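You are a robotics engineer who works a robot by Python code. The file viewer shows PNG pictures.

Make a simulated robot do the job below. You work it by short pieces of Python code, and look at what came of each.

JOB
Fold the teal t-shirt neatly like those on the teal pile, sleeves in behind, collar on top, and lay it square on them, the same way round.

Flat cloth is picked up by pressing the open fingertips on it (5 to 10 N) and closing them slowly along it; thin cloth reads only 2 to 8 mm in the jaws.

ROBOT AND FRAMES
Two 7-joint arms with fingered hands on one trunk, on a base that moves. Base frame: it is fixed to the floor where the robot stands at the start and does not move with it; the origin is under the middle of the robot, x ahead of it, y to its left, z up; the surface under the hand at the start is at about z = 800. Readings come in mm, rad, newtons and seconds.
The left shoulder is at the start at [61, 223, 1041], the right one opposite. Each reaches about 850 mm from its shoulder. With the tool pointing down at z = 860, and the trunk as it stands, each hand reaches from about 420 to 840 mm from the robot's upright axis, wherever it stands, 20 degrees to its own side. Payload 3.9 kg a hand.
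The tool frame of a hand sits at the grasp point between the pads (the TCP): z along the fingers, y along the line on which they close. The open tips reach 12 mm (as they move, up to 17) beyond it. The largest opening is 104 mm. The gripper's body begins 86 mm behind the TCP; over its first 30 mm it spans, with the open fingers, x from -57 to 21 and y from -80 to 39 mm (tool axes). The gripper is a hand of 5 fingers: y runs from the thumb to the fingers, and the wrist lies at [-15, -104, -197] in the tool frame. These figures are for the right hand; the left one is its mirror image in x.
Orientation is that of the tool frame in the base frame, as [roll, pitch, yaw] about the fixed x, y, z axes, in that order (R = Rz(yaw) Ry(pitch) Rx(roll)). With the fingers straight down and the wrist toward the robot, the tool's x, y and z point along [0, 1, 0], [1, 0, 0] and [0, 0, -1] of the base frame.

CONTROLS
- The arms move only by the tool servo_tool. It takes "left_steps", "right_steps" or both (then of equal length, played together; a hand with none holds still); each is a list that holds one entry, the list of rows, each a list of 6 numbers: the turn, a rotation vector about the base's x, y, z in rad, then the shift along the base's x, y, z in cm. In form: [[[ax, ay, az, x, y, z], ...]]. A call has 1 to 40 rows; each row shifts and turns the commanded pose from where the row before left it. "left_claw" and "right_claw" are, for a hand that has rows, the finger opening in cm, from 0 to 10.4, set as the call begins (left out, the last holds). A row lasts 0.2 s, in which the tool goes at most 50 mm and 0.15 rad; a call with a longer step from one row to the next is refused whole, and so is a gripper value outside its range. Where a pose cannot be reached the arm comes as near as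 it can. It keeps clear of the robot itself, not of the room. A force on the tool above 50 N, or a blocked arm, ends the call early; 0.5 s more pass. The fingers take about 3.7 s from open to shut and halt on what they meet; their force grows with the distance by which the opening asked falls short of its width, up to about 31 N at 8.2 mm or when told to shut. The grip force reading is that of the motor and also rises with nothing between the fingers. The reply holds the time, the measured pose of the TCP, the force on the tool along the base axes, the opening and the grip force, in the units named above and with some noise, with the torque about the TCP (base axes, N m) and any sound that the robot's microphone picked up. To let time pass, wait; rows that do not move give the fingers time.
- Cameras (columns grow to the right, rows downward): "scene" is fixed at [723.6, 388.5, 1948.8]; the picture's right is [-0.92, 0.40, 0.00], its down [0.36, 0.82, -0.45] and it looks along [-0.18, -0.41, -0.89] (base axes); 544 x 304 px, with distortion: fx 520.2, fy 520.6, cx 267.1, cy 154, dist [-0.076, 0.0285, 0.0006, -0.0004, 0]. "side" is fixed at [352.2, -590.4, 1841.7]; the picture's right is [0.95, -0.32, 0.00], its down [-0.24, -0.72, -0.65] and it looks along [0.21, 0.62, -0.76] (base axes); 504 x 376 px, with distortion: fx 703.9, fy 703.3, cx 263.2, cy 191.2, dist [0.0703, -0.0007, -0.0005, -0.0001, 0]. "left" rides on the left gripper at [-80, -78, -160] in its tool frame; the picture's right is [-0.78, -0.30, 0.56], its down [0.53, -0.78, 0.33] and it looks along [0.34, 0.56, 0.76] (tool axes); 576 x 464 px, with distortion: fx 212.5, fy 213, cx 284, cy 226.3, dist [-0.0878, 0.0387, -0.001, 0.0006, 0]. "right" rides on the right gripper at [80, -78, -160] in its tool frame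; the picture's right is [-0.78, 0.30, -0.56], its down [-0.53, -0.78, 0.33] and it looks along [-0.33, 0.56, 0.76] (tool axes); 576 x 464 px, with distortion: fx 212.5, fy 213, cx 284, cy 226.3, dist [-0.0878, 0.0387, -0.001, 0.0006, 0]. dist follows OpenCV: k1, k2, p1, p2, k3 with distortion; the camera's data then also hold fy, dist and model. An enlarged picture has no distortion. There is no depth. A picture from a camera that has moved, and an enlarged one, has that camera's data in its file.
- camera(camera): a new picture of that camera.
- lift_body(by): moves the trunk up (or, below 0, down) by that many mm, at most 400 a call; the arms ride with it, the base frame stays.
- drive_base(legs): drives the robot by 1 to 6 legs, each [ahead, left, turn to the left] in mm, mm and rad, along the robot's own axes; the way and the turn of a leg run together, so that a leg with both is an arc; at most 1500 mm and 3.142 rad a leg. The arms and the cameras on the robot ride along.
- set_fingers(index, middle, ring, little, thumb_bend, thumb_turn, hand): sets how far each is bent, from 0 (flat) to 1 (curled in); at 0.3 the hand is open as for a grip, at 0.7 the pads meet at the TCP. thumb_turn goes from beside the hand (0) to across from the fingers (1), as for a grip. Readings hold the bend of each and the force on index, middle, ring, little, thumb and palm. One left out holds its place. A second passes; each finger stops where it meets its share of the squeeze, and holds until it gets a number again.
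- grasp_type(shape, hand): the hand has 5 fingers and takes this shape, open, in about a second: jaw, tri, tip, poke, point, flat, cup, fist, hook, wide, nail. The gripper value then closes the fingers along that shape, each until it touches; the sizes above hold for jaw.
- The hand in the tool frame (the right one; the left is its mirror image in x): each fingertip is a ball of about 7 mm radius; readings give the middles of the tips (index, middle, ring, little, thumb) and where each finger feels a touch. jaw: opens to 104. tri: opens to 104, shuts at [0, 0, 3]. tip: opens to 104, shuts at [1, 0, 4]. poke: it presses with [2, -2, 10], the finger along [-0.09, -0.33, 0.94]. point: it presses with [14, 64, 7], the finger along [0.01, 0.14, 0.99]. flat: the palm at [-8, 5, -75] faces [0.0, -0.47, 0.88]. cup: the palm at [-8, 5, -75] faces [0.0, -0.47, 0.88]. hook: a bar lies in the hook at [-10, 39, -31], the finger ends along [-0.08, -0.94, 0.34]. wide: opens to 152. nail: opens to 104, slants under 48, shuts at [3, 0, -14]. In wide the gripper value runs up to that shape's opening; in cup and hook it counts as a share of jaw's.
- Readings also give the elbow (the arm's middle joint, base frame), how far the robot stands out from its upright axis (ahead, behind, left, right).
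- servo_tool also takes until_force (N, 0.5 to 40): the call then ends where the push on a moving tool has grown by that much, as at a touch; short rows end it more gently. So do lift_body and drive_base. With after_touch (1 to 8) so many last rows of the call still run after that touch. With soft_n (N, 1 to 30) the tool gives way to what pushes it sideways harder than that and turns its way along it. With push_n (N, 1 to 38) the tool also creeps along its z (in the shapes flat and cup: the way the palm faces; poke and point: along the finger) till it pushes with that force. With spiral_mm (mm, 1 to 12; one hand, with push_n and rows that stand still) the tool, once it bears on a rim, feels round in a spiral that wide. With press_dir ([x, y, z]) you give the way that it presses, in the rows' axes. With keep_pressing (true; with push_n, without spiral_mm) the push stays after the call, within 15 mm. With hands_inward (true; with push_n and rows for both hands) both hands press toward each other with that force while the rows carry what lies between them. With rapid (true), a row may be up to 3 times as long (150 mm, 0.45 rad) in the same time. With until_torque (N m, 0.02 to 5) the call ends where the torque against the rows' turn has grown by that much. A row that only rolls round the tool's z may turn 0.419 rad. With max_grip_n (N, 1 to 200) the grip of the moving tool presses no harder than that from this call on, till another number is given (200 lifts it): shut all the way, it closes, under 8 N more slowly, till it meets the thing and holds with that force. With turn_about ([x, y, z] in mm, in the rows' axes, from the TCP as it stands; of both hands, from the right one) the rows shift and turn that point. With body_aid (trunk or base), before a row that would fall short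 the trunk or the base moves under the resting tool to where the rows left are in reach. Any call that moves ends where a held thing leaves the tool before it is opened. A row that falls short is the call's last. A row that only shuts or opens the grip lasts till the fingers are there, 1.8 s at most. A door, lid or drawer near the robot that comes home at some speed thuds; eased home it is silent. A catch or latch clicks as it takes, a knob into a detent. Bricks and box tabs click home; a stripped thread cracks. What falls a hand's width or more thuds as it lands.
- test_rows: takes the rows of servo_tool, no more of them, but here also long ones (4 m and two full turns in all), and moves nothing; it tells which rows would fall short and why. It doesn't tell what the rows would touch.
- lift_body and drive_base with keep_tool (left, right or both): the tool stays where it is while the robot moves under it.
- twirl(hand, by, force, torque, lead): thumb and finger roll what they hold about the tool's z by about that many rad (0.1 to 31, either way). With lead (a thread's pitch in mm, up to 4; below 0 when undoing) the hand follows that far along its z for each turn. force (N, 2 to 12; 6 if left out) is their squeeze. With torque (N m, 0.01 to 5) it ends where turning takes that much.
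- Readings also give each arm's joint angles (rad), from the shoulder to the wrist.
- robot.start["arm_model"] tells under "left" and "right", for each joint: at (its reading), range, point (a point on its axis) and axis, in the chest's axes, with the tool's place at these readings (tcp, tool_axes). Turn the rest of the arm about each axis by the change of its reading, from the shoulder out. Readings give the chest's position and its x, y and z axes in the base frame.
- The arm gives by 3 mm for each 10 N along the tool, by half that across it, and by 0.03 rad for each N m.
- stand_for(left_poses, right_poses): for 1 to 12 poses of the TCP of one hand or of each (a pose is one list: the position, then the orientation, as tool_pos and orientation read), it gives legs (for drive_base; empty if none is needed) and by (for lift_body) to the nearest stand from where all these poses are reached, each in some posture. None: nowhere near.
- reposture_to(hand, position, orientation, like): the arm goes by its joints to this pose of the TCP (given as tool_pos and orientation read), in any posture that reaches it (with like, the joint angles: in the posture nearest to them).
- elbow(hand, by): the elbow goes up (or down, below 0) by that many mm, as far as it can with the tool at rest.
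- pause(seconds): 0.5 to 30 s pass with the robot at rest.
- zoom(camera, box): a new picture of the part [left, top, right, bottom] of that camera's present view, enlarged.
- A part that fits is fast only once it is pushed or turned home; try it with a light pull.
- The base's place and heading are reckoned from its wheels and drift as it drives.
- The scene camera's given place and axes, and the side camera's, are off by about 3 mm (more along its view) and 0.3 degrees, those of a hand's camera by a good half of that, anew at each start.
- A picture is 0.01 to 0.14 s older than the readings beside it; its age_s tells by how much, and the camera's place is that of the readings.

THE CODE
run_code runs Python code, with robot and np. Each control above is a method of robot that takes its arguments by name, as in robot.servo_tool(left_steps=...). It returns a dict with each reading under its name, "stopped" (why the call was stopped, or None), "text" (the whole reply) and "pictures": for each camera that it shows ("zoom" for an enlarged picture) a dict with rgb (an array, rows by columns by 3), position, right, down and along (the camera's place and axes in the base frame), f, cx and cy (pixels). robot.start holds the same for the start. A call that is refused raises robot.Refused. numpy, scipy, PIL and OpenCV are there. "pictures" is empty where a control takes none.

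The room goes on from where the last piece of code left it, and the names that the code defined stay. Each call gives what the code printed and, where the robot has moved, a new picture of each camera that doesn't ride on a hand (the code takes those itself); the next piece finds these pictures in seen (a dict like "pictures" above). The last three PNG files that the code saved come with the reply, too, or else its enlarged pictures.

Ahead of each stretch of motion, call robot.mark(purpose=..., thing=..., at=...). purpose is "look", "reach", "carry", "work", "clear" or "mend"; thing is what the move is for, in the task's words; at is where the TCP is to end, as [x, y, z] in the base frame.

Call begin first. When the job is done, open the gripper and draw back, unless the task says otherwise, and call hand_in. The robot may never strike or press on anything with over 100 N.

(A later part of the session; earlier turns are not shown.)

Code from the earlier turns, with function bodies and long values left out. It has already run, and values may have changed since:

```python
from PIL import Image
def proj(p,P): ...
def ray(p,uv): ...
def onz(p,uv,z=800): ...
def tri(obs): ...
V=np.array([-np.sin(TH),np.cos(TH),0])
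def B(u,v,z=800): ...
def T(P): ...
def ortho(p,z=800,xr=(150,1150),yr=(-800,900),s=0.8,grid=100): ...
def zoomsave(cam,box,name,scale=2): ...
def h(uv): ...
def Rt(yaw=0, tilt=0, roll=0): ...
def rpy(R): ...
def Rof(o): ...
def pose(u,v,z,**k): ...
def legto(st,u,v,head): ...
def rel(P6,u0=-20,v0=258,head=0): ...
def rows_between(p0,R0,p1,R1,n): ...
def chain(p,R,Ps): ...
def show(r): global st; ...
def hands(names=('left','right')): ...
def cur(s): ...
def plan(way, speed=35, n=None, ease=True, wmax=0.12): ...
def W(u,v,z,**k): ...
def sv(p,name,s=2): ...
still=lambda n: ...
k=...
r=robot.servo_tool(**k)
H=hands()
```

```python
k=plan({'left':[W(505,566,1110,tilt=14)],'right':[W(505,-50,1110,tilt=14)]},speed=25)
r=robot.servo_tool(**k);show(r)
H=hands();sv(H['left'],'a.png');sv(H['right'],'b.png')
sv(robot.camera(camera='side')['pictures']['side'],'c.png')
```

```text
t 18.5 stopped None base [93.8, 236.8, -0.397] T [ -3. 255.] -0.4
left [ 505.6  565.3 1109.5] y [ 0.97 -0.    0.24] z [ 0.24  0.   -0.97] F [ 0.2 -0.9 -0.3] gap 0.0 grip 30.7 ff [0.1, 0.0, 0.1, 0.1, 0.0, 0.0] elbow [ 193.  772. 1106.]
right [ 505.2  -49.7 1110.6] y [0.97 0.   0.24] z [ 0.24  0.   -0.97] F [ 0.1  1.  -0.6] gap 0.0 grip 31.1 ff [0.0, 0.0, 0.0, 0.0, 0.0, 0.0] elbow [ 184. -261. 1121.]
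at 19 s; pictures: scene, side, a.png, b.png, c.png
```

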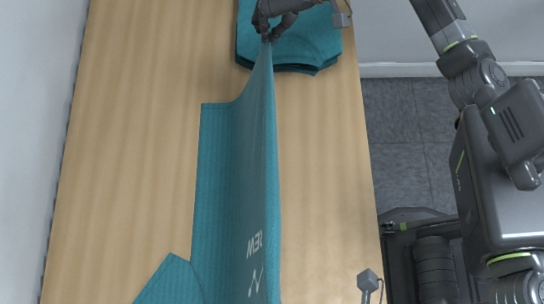

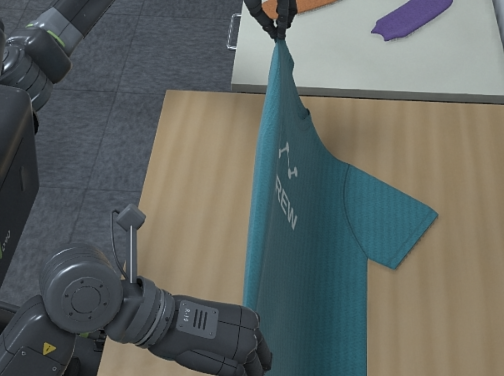

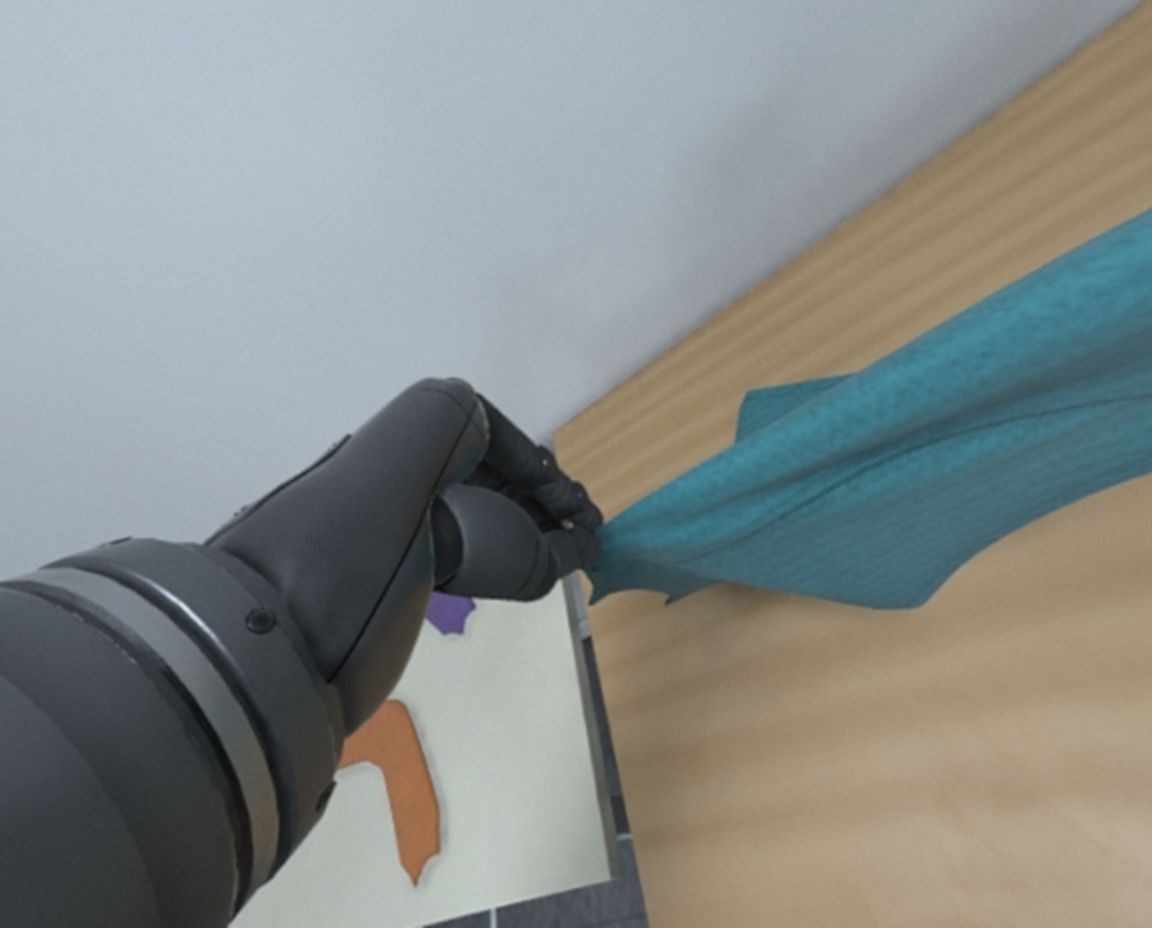

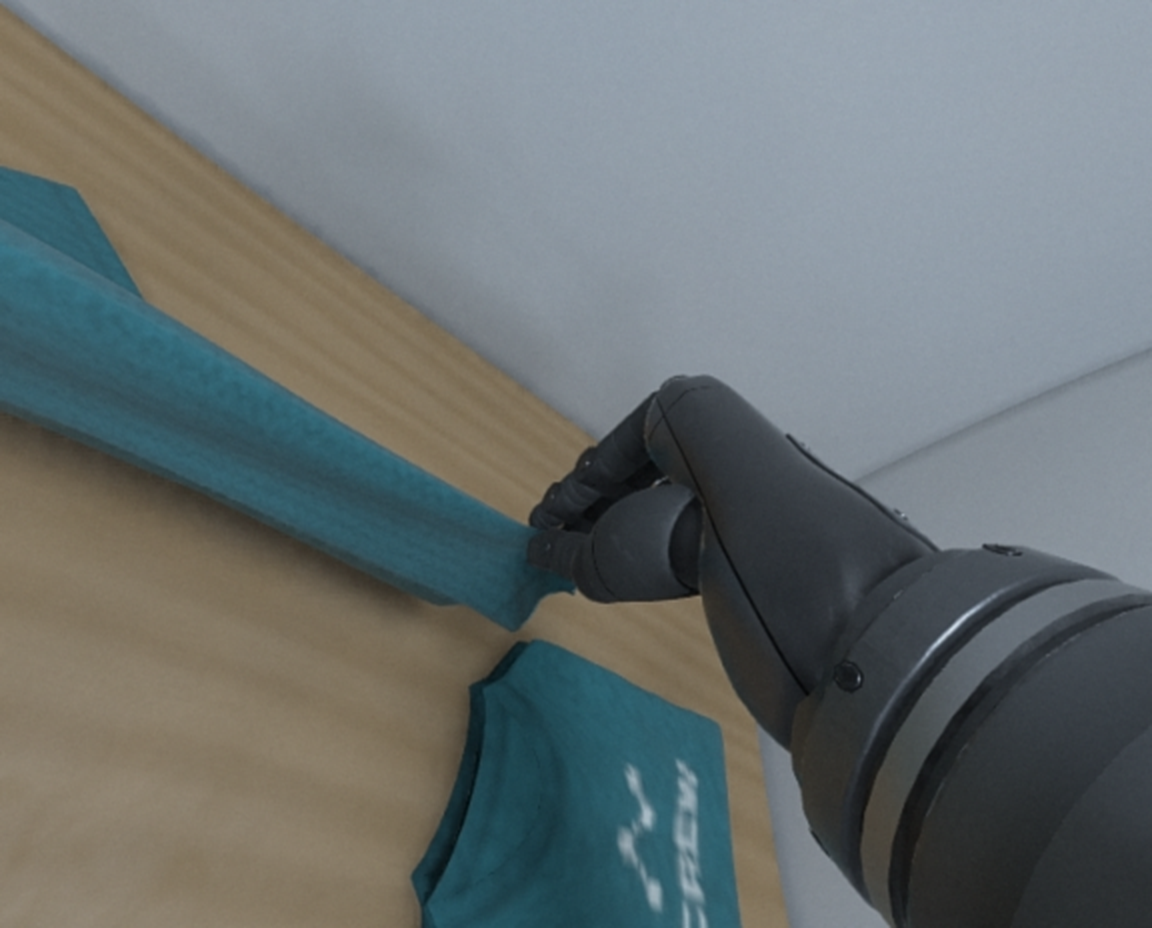

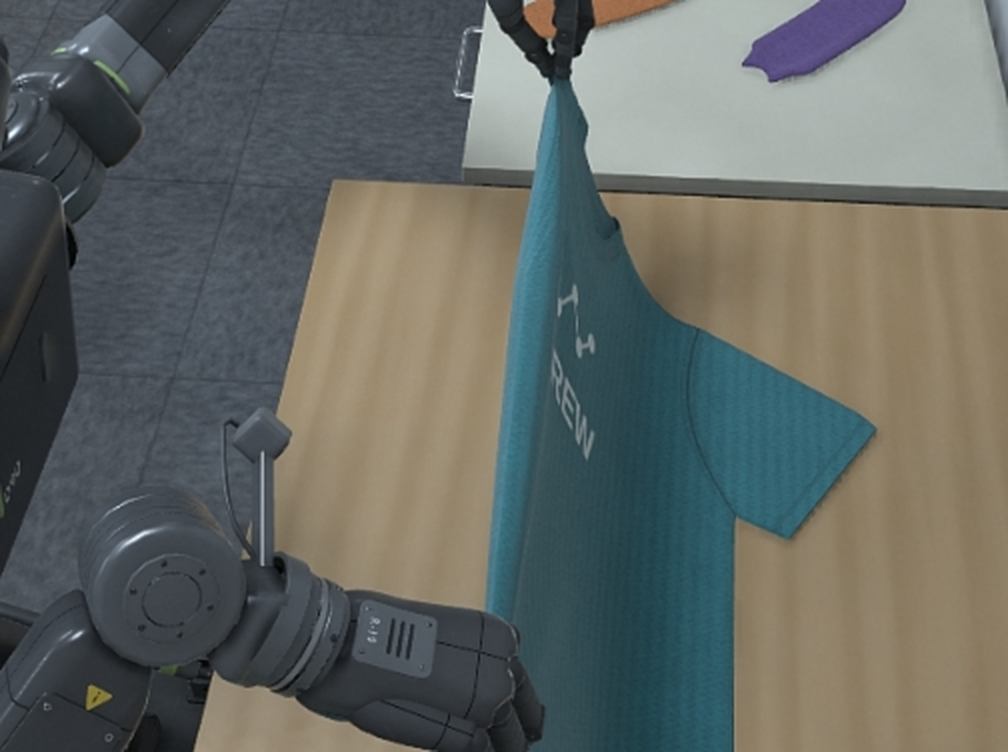

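```python
sd=robot.camera(camera='side')['pictures']['side']
print('far edge',T(onz(sd,h((734,600)),802)).round(),'tip',T(onz(sd,h((877,430)),802)).round())
k=plan({'left':[W(470,566,1260,tilt=24),W(420,566,1338,tilt=30)],'right':[W(470,-50,1260,tilt=24),W(420,-50,1338,tilt=30)]},speed=22)
print(robot.test_rows(**k)['text'][:200])
r=robot.servo_tool(**k);show(r)
H=hands();sv(H['left'],'a.png');sv(H['right'],'b.png')
sv(robot.camera(camera='side')['pictures']['side'],'c.png')
```

```text
far edge [683. 244. 802.] tip [822. 441. 802.]
every row is in reach
left fingertips at the last pose, as now bent (base frame): [[606.0, 356.0, 1336.0], [609.0, 375.0, 1335.0], [614.0, 390.0, 1337.0], [615.0, 405.0, 1350.0], [599.0, 366.0, 1331.0
t 22.2 stopped None base [93.8, 236.8, -0.397] T [ -3. 255.] -0.4
left [ 419.8  566.6 1338.3] y [0.87 0.   0.5 ] z [ 0.5  -0.   -0.87] F [ 0.2 -0.8 -1. ] gap 0.0 grip 31.3 ff [0.0, 0.0, 0.0, 0.1, 0.1, 0.0] elbow [ 190.  736. 1200.]
right [ 419.5  -50.1 1338.1] y [ 0.87 -0.    0.5 ] z [ 0.5   0.   -0.87] F [ 0.5  1.3 -0.4] gap 0.0 grip 31.5 ff [0.0, 0.1, 0.0, 0.0, 0.0, 0.0] elbow [ 173. -226. 1208.]
at 24 s; pictures: scene, side, a.png, b.png, c.png
```

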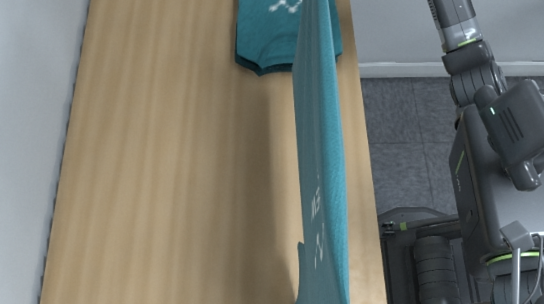

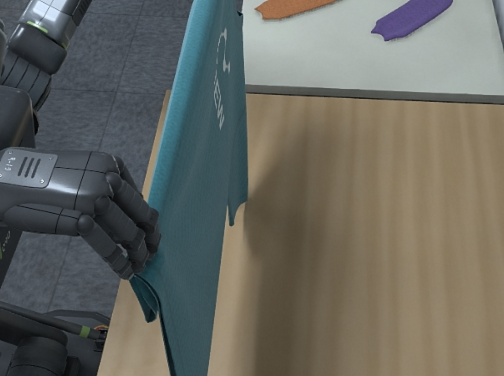

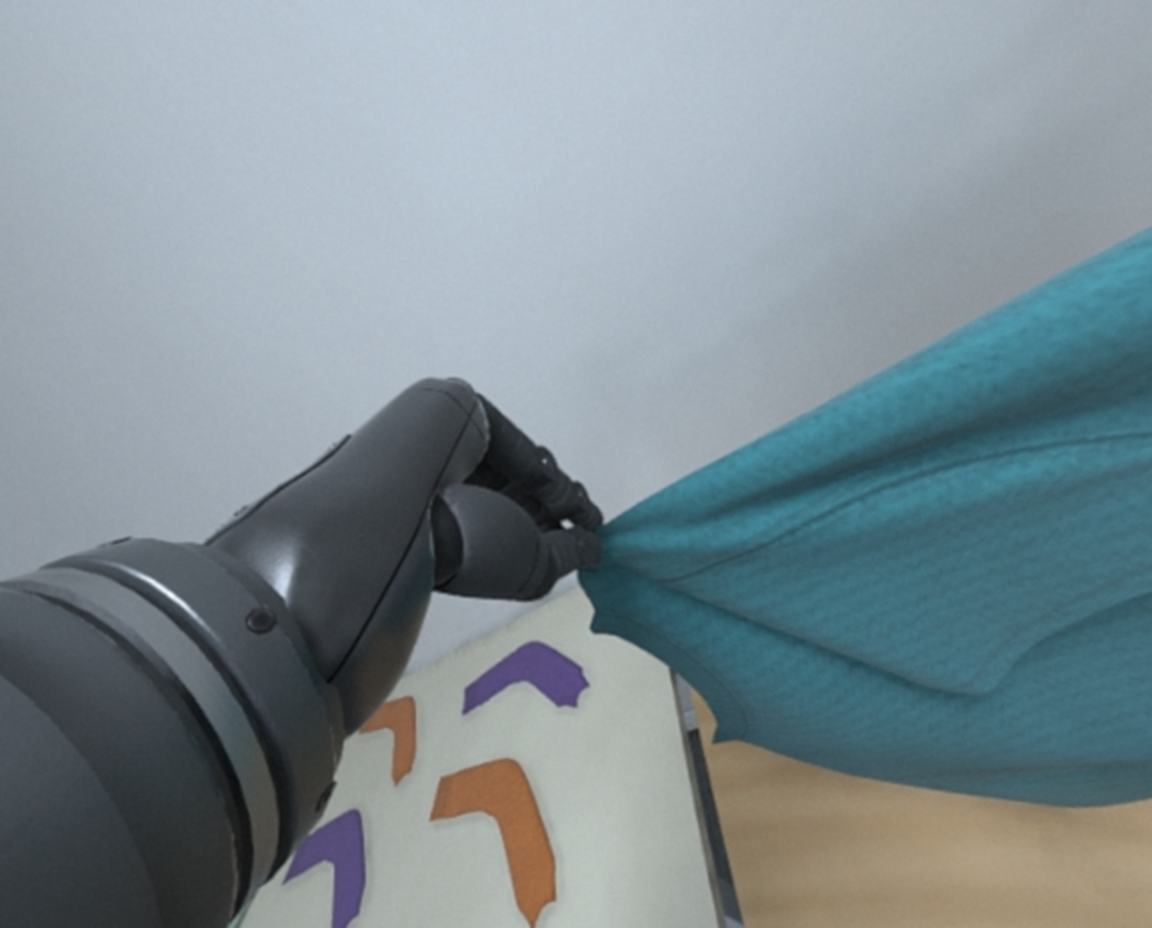

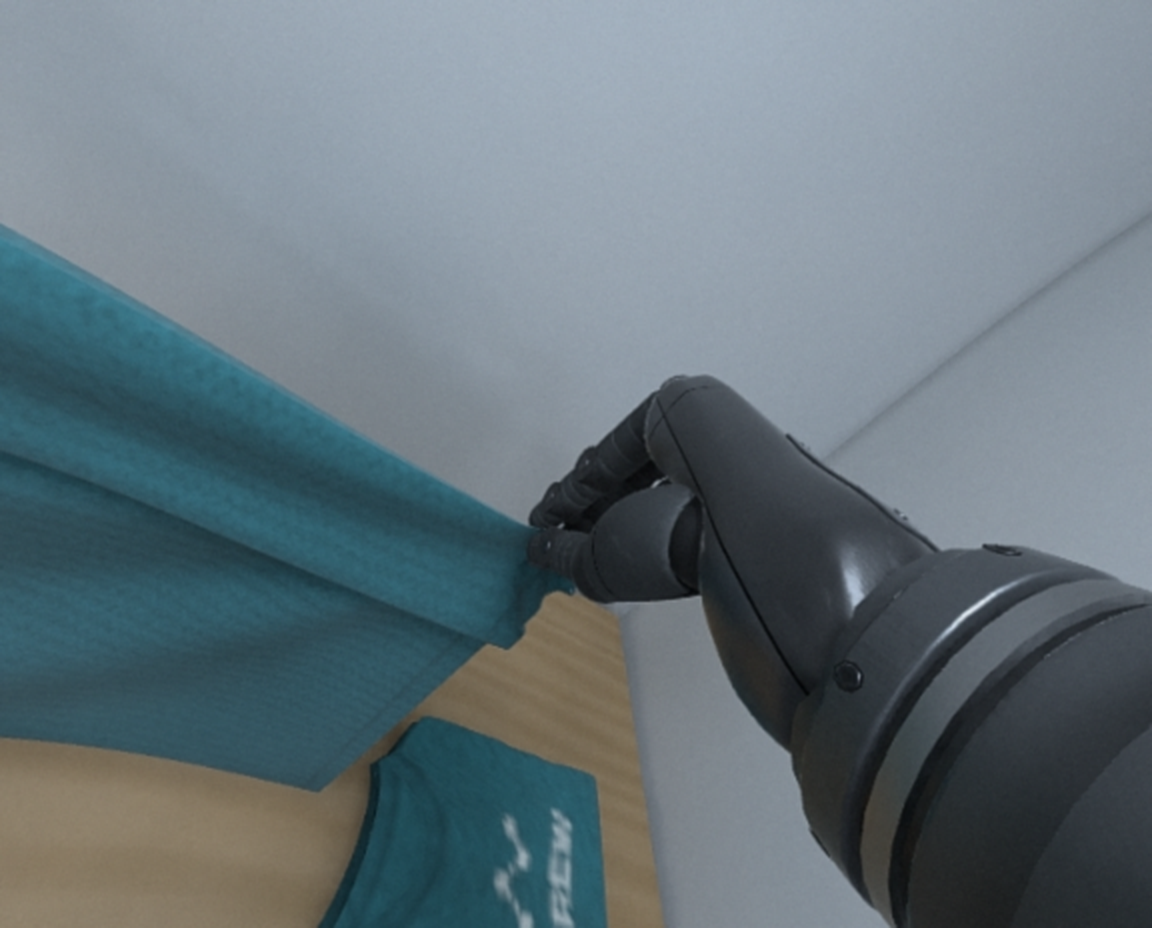

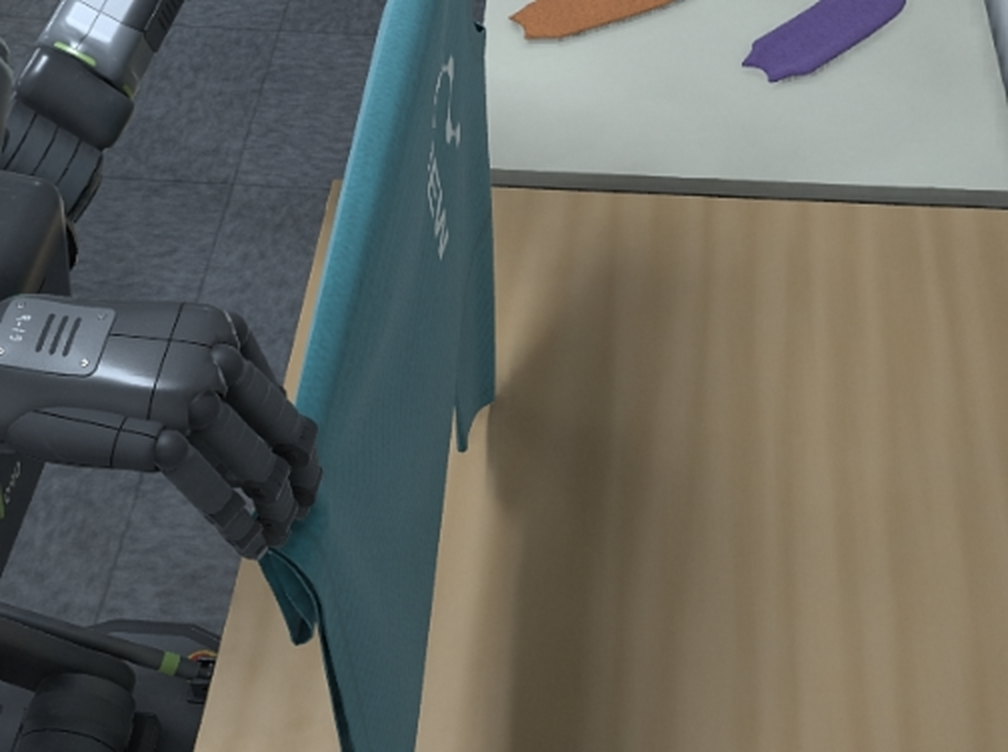

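```python
z1=zoomsave('side',[100,240,210,376],'a.png')
z2=zoomsave('right',[130,220,330,410],'b.png')
z3=zoomsave('left',[280,200,576,430],'c.png')
```

```text
at 24 s; pictures: a.png, b.png, c.png
```

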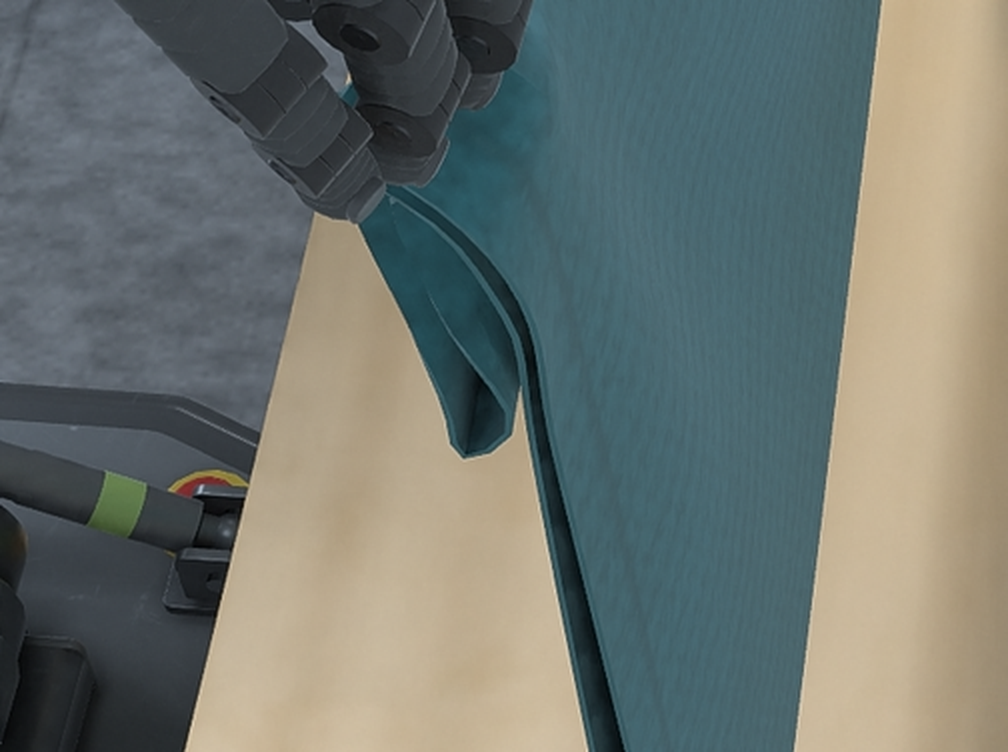

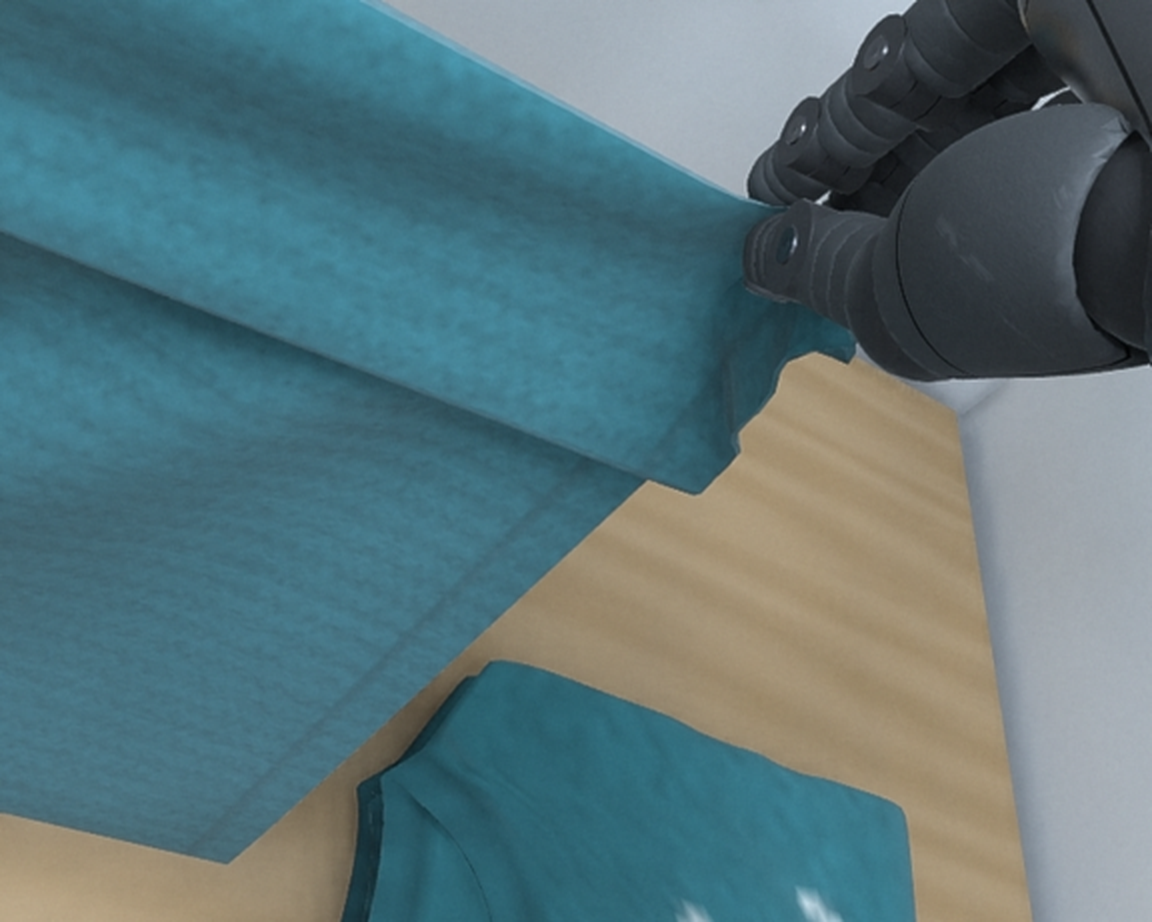

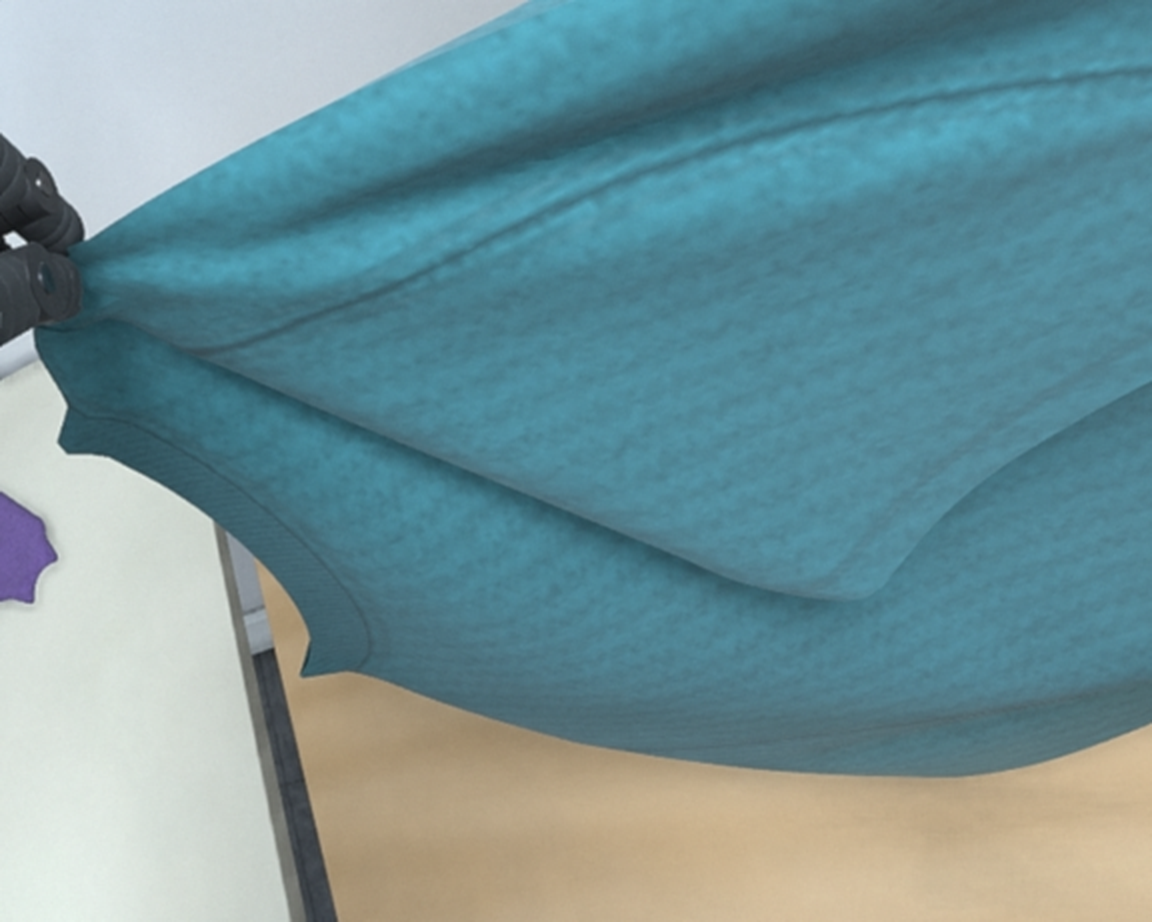

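```python
def onplane(p,uv,n,c):
    d=ray(p,uv); return p['position']+d*(c-p['position']@n)/(d@n)
z4=zoomsave('side',[200,160,280,240],'a.png')
sd=robot.camera(camera='side')['pictures']['side']
for v in (440,452): print('tip',T(onplane(sd,h((494,401)),V,v)).round())
print('sleeve corner',T(onplane(sd,h((463,451)),V,322)).round())
print('hem corner',T(onplane(H['right'],h((318,791)),V,-72)).round())
print('flap corner',T(onplane(H['right'],h((508,650)),V,-72)).round(),T(onplane(z1,h((466,458)),V,-72)).round())
print('flap sleeve tip',T(onplane(H['left'],h((980,693)),V,455)).round())
import shutil;print(shutil.which('gcc'))
```

```text
tip [460. 440. 816.]
tip [459. 452. 801.]
sleeve corner [445. 322. 889.]
hem corner [427. -72. 975.]
flap corner [ 407.  -72. 1266.] [ 415.  -72. 1239.]
flap sleeve tip [ 402.  455. 1126.]
None
at 24 s; pictures: a.png
```

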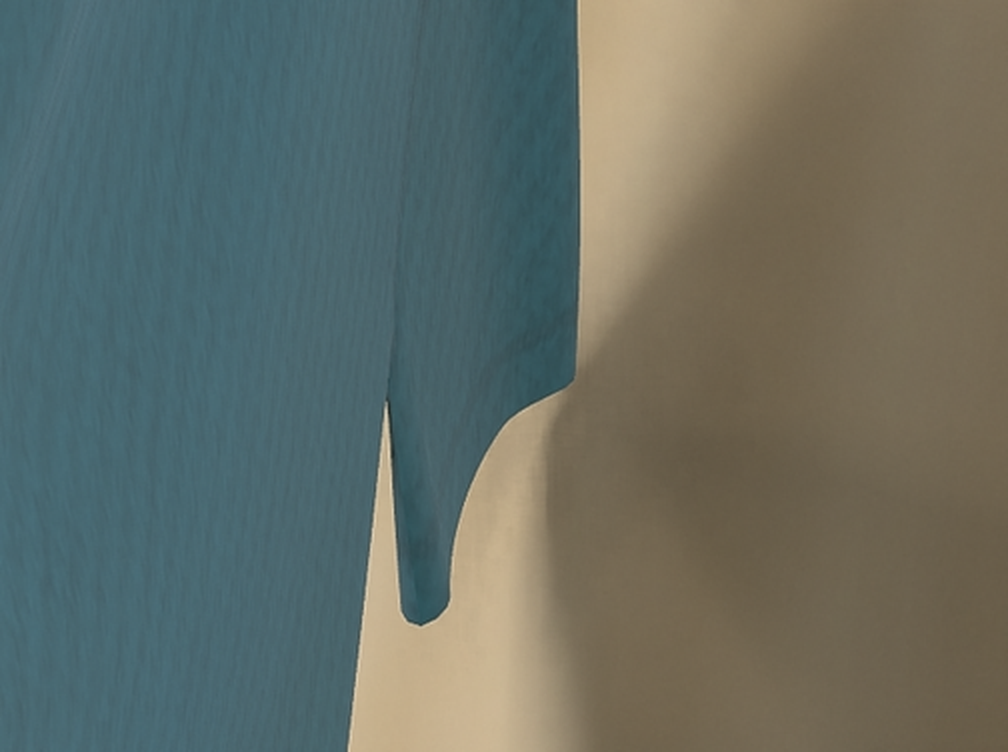

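```python
def both(lst,vl=566,vr=-50,**k):
    return plan({'left':[W(u,vl,z,tilt=t) for u,z,t in lst],'right':[W(u,vr,z,tilt=t) for u,z,t in lst]},**k)
robot.mark(purpose='work',thing='teal t-shirt: lay the far side and sleeve face down',at=[float(a) for a in B(745,566,1080)])
k=both([(418,1358,30),(470,1332,28),(530,1290,25),(590,1235,22)],speed=18)
r=robot.servo_tool(**k);show(r)
H=hands();sv(H['left'],'a.png');sv(H['right'],'b.png')
sv(robot.camera(camera='side')['pictures']['side'],'c.png')
```

```text
t 28.6 stopped None base [93.8, 236.8, -0.397] T [ -3. 255.] -0.4
left [ 589.2  566.  1235.2] y [ 0.93 -0.    0.37] z [ 0.37  0.   -0.93] F [ 0.  -1.1 -0.6] gap 0.0 grip 31.1 ff [0.0, 0.0, 0.0, 0.0, 0.1, 0.1] elbow [ 254.  715. 1163.]
right [ 590.2  -49.9 1234.8] y [0.93 0.   0.38] z [ 0.38 -0.   -0.93] F [ 0.2  1.3 -0.2] gap 0.0 grip 30.8 ff [0.0, 0.1, 0.1, 0.0, 0.0, 0.0] elbow [ 240. -205. 1178.]
at 30 s; pictures: scene, side, a.png, b.png, c.png
```

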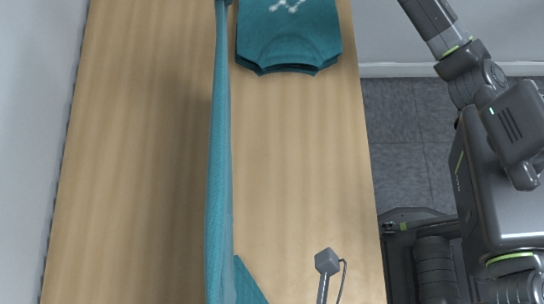

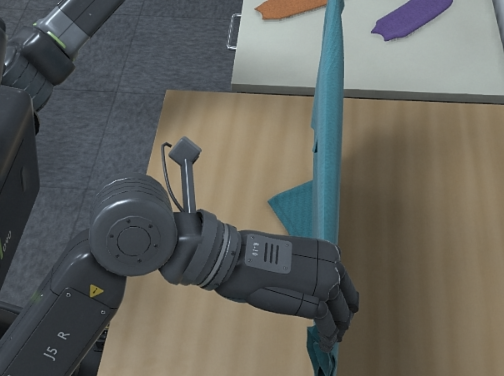

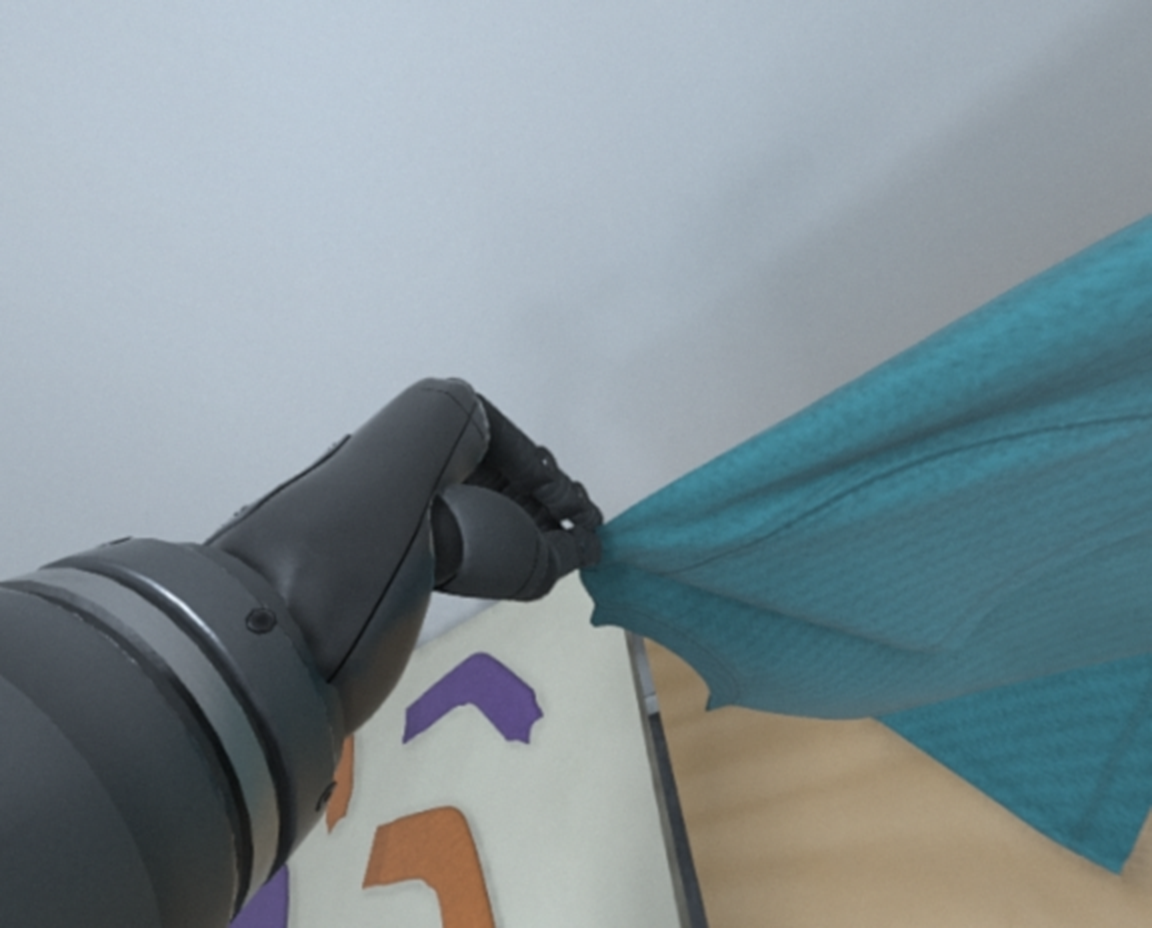

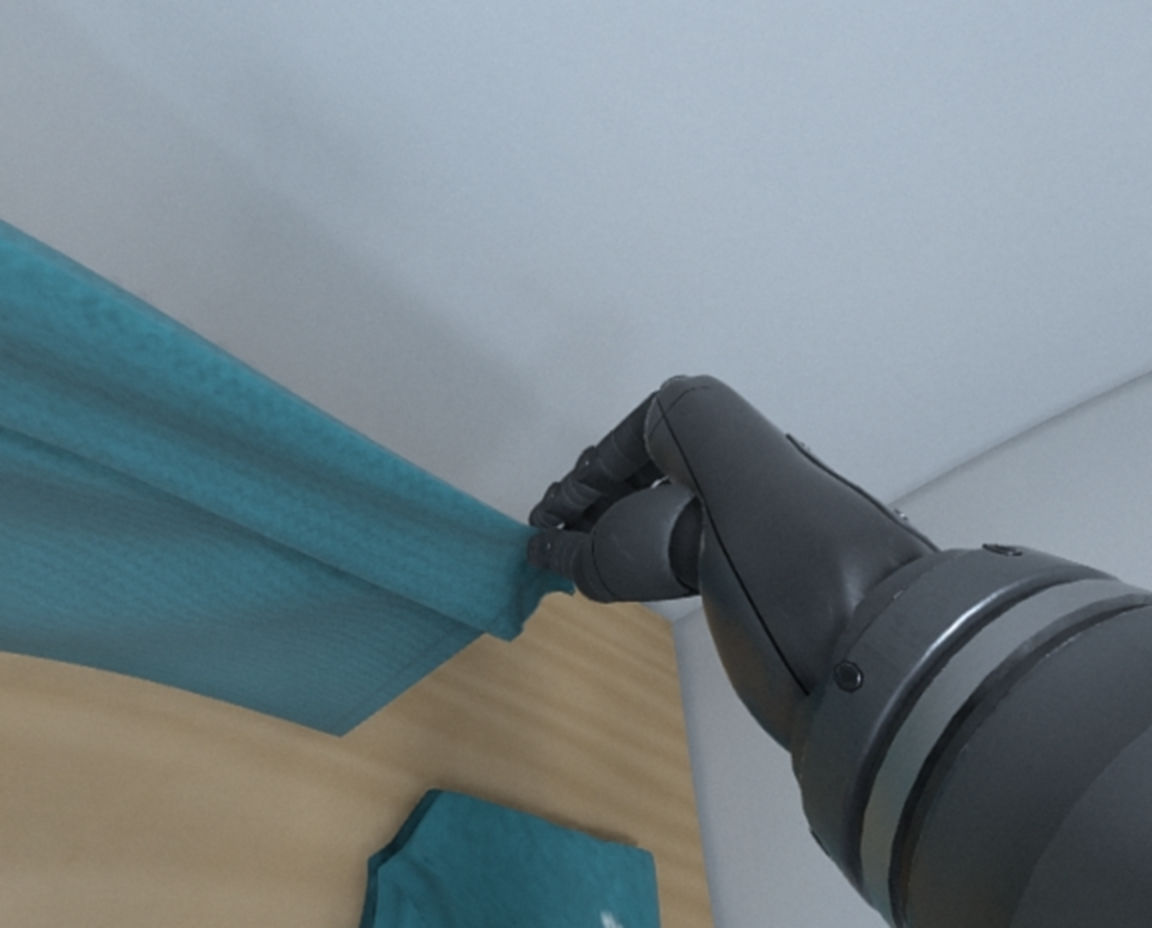

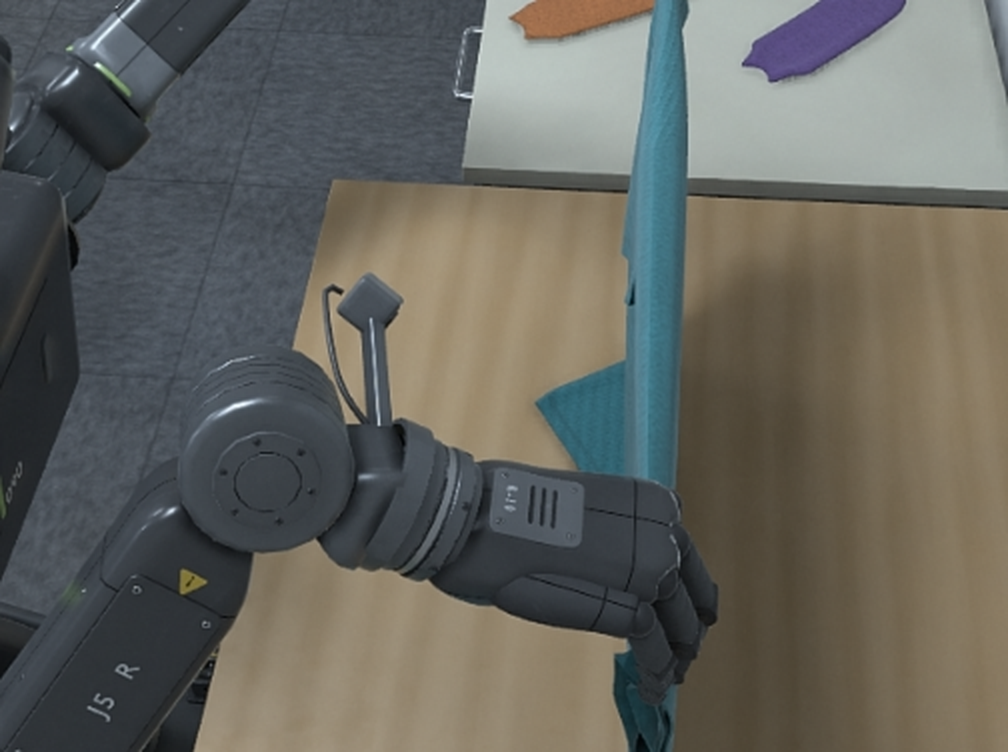

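```python
sd=robot.camera(camera='side')['pictures']['side']
print('tip',T(onz(sd,h((535,403)),802)).round(),T(onz(H['left'],h((1121,873)),802)).round())
pile_ref=robot.zoom(camera='scene',box=[205,0,375,96])['pictures']['zoom']
k=both([(647,1188,22),(714,1130,24),(780,1066,26)],speed=18)
print(robot.test_rows(**k)['text'][:100])
r=robot.servo_tool(**k);show(r)
H=hands();sv(H['left'],'a.png');sv(H['right'],'b.png')
sc=robot.camera(camera='scene')['pictures']['scene'];sd=robot.camera(camera='side')['pictures']['side']
im=Image.new('RGB',(1400,900))
im.paste(ortho(sc,z=802,xr=(400,850),yr=(-200,500),s=2,grid=50),(0,0));im.save('c.png')
```

```text
tip [498. 452. 802.] [498. 448. 802.]
every row is in reach
left fingertips at the last pose, as now bent (base frame): [[940.0, 218.0, 10
t 33.4 stopped None base [93.8, 236.8, -0.397] T [ -3. 255.] -0.4
left [ 780.4  565.5 1065.7] y [0.9  0.   0.43] z [ 0.43 -0.01 -0.9 ] F [ 0.2 -0.6 -0.2] gap 0.0 grip 31.0 ff [0.0, 0.1, 0.1, 0.0, 0.0, 0.0] elbow [ 327.  666. 1092.]
right [ 780.   -50.9 1065.3] y [0.9  0.   0.44] z [ 0.44 -0.   -0.9 ] F [ 0.1  1.  -0.3] gap 0.0 grip 30.6 ff [0.0, 0.0, 0.0, 0.0, 0.0, 0.0] elbow [ 322. -154. 1104.]
at 35 s; pictures: scene, side, a.png, b.png, c.png
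```

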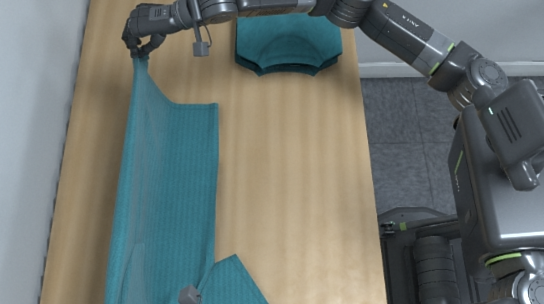

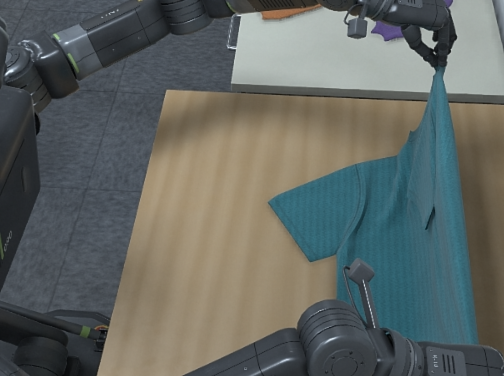

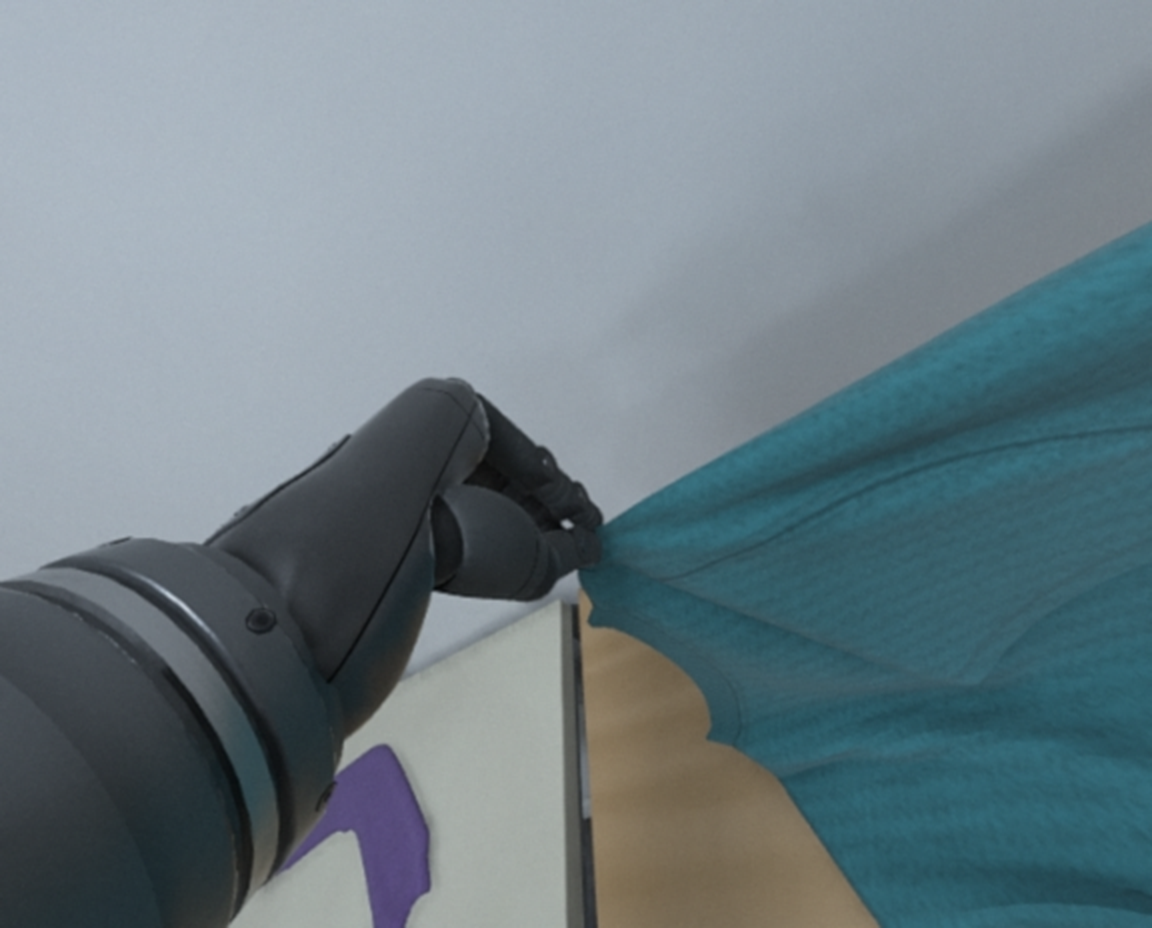

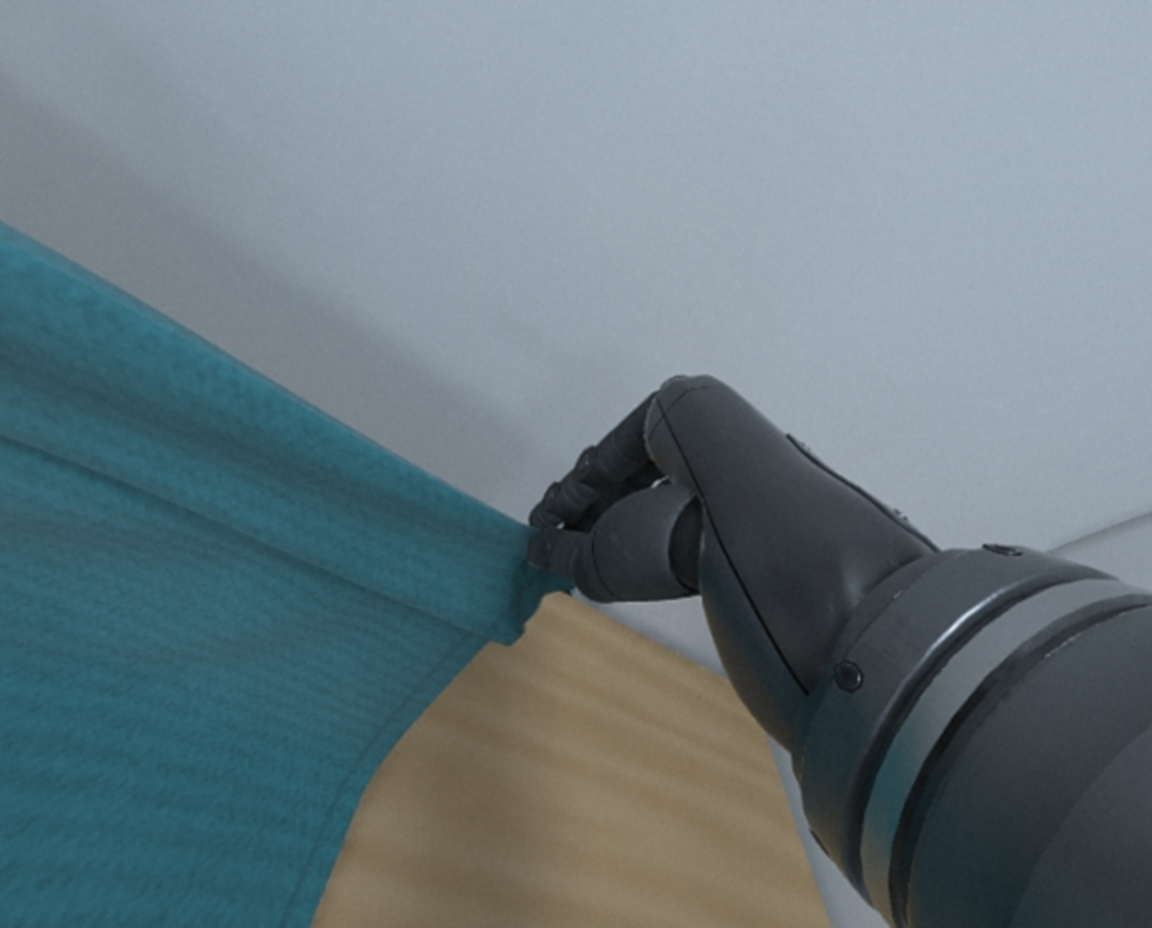

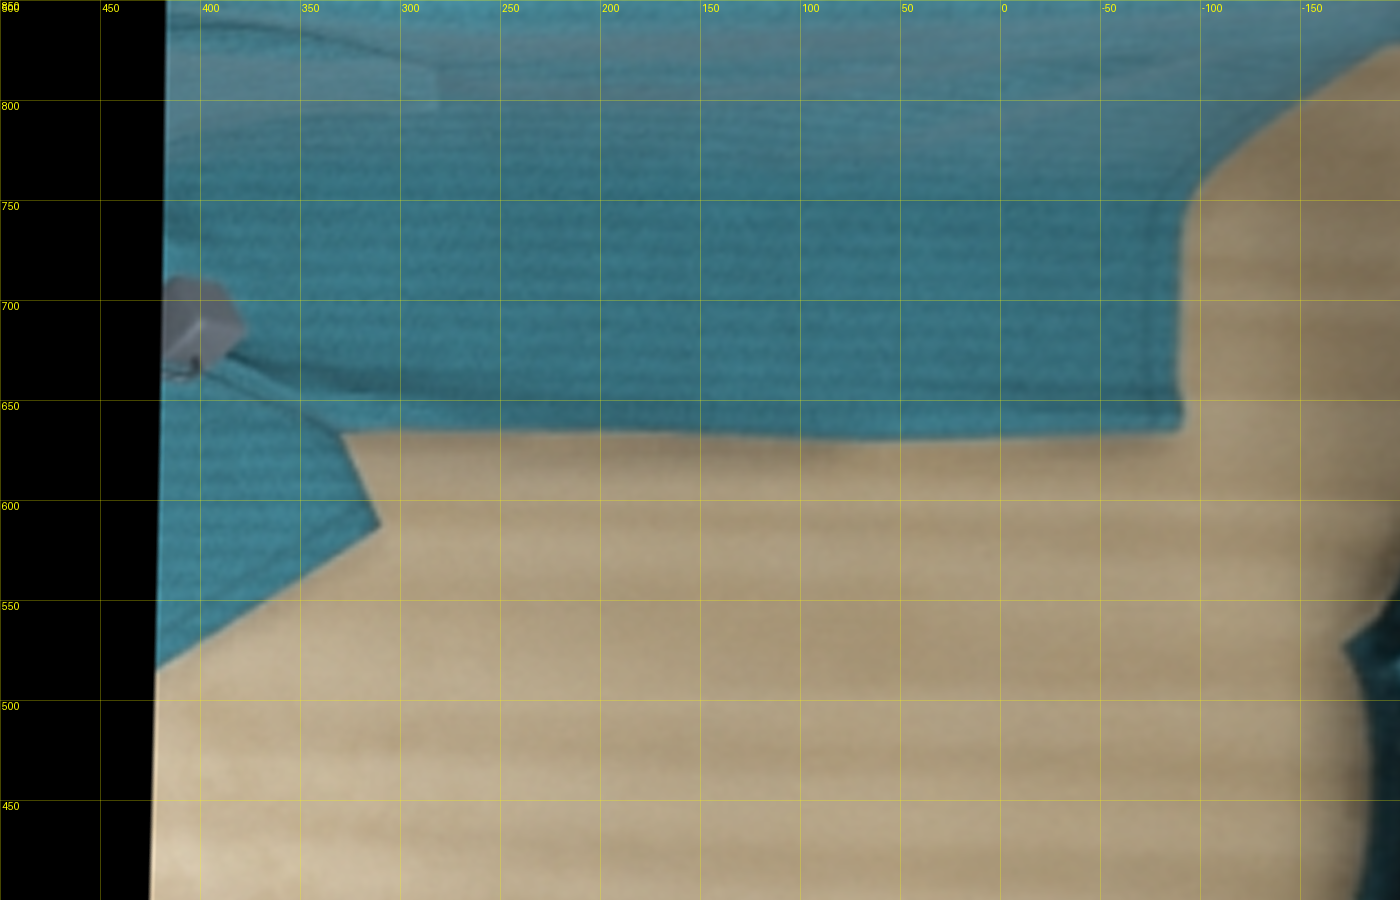

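```python
robot.mark(purpose='work',thing='teal t-shirt: fold the body over, both sleeves in behind',at=[float(a) for a in B(457,566,828)])
k=both([(735,1038,26),(660,984,27),(590,930,28)],speed=16)
r=robot.servo_tool(**k);show(r)
H=hands();sv(H['left'],'a.png');sv(H['right'],'b.png')
sv(robot.camera(camera='side')['pictures']['side'],'c.png')
```

```text
t 38.6 stopped None base [93.8, 236.8, -0.397] T [ -3. 255.] -0.4
left [589.5 565.9 929.9] y [ 0.88 -0.    0.48] z [ 0.48  0.   -0.88] F [ 0.1 -0.6 -0.4] gap 0.0 grip 31.1 ff [0.1, 0.0, 0.0, 0.1, 0.0, 0.1] elbow [ 180.  785. 1031.]
right [589.2 -49.3 930.6] y [ 0.88 -0.    0.47] z [ 0.47  0.   -0.88] F [ 0.3  1.1 -0.1] gap 0.0 grip 30.8 ff [0.0, 0.1, 0.1, 0.1, 0.0, 0.0] elbow [ 182. -272. 1042.]
at 39 s; pictures: scene, side, a.png, b.png, c.png
```

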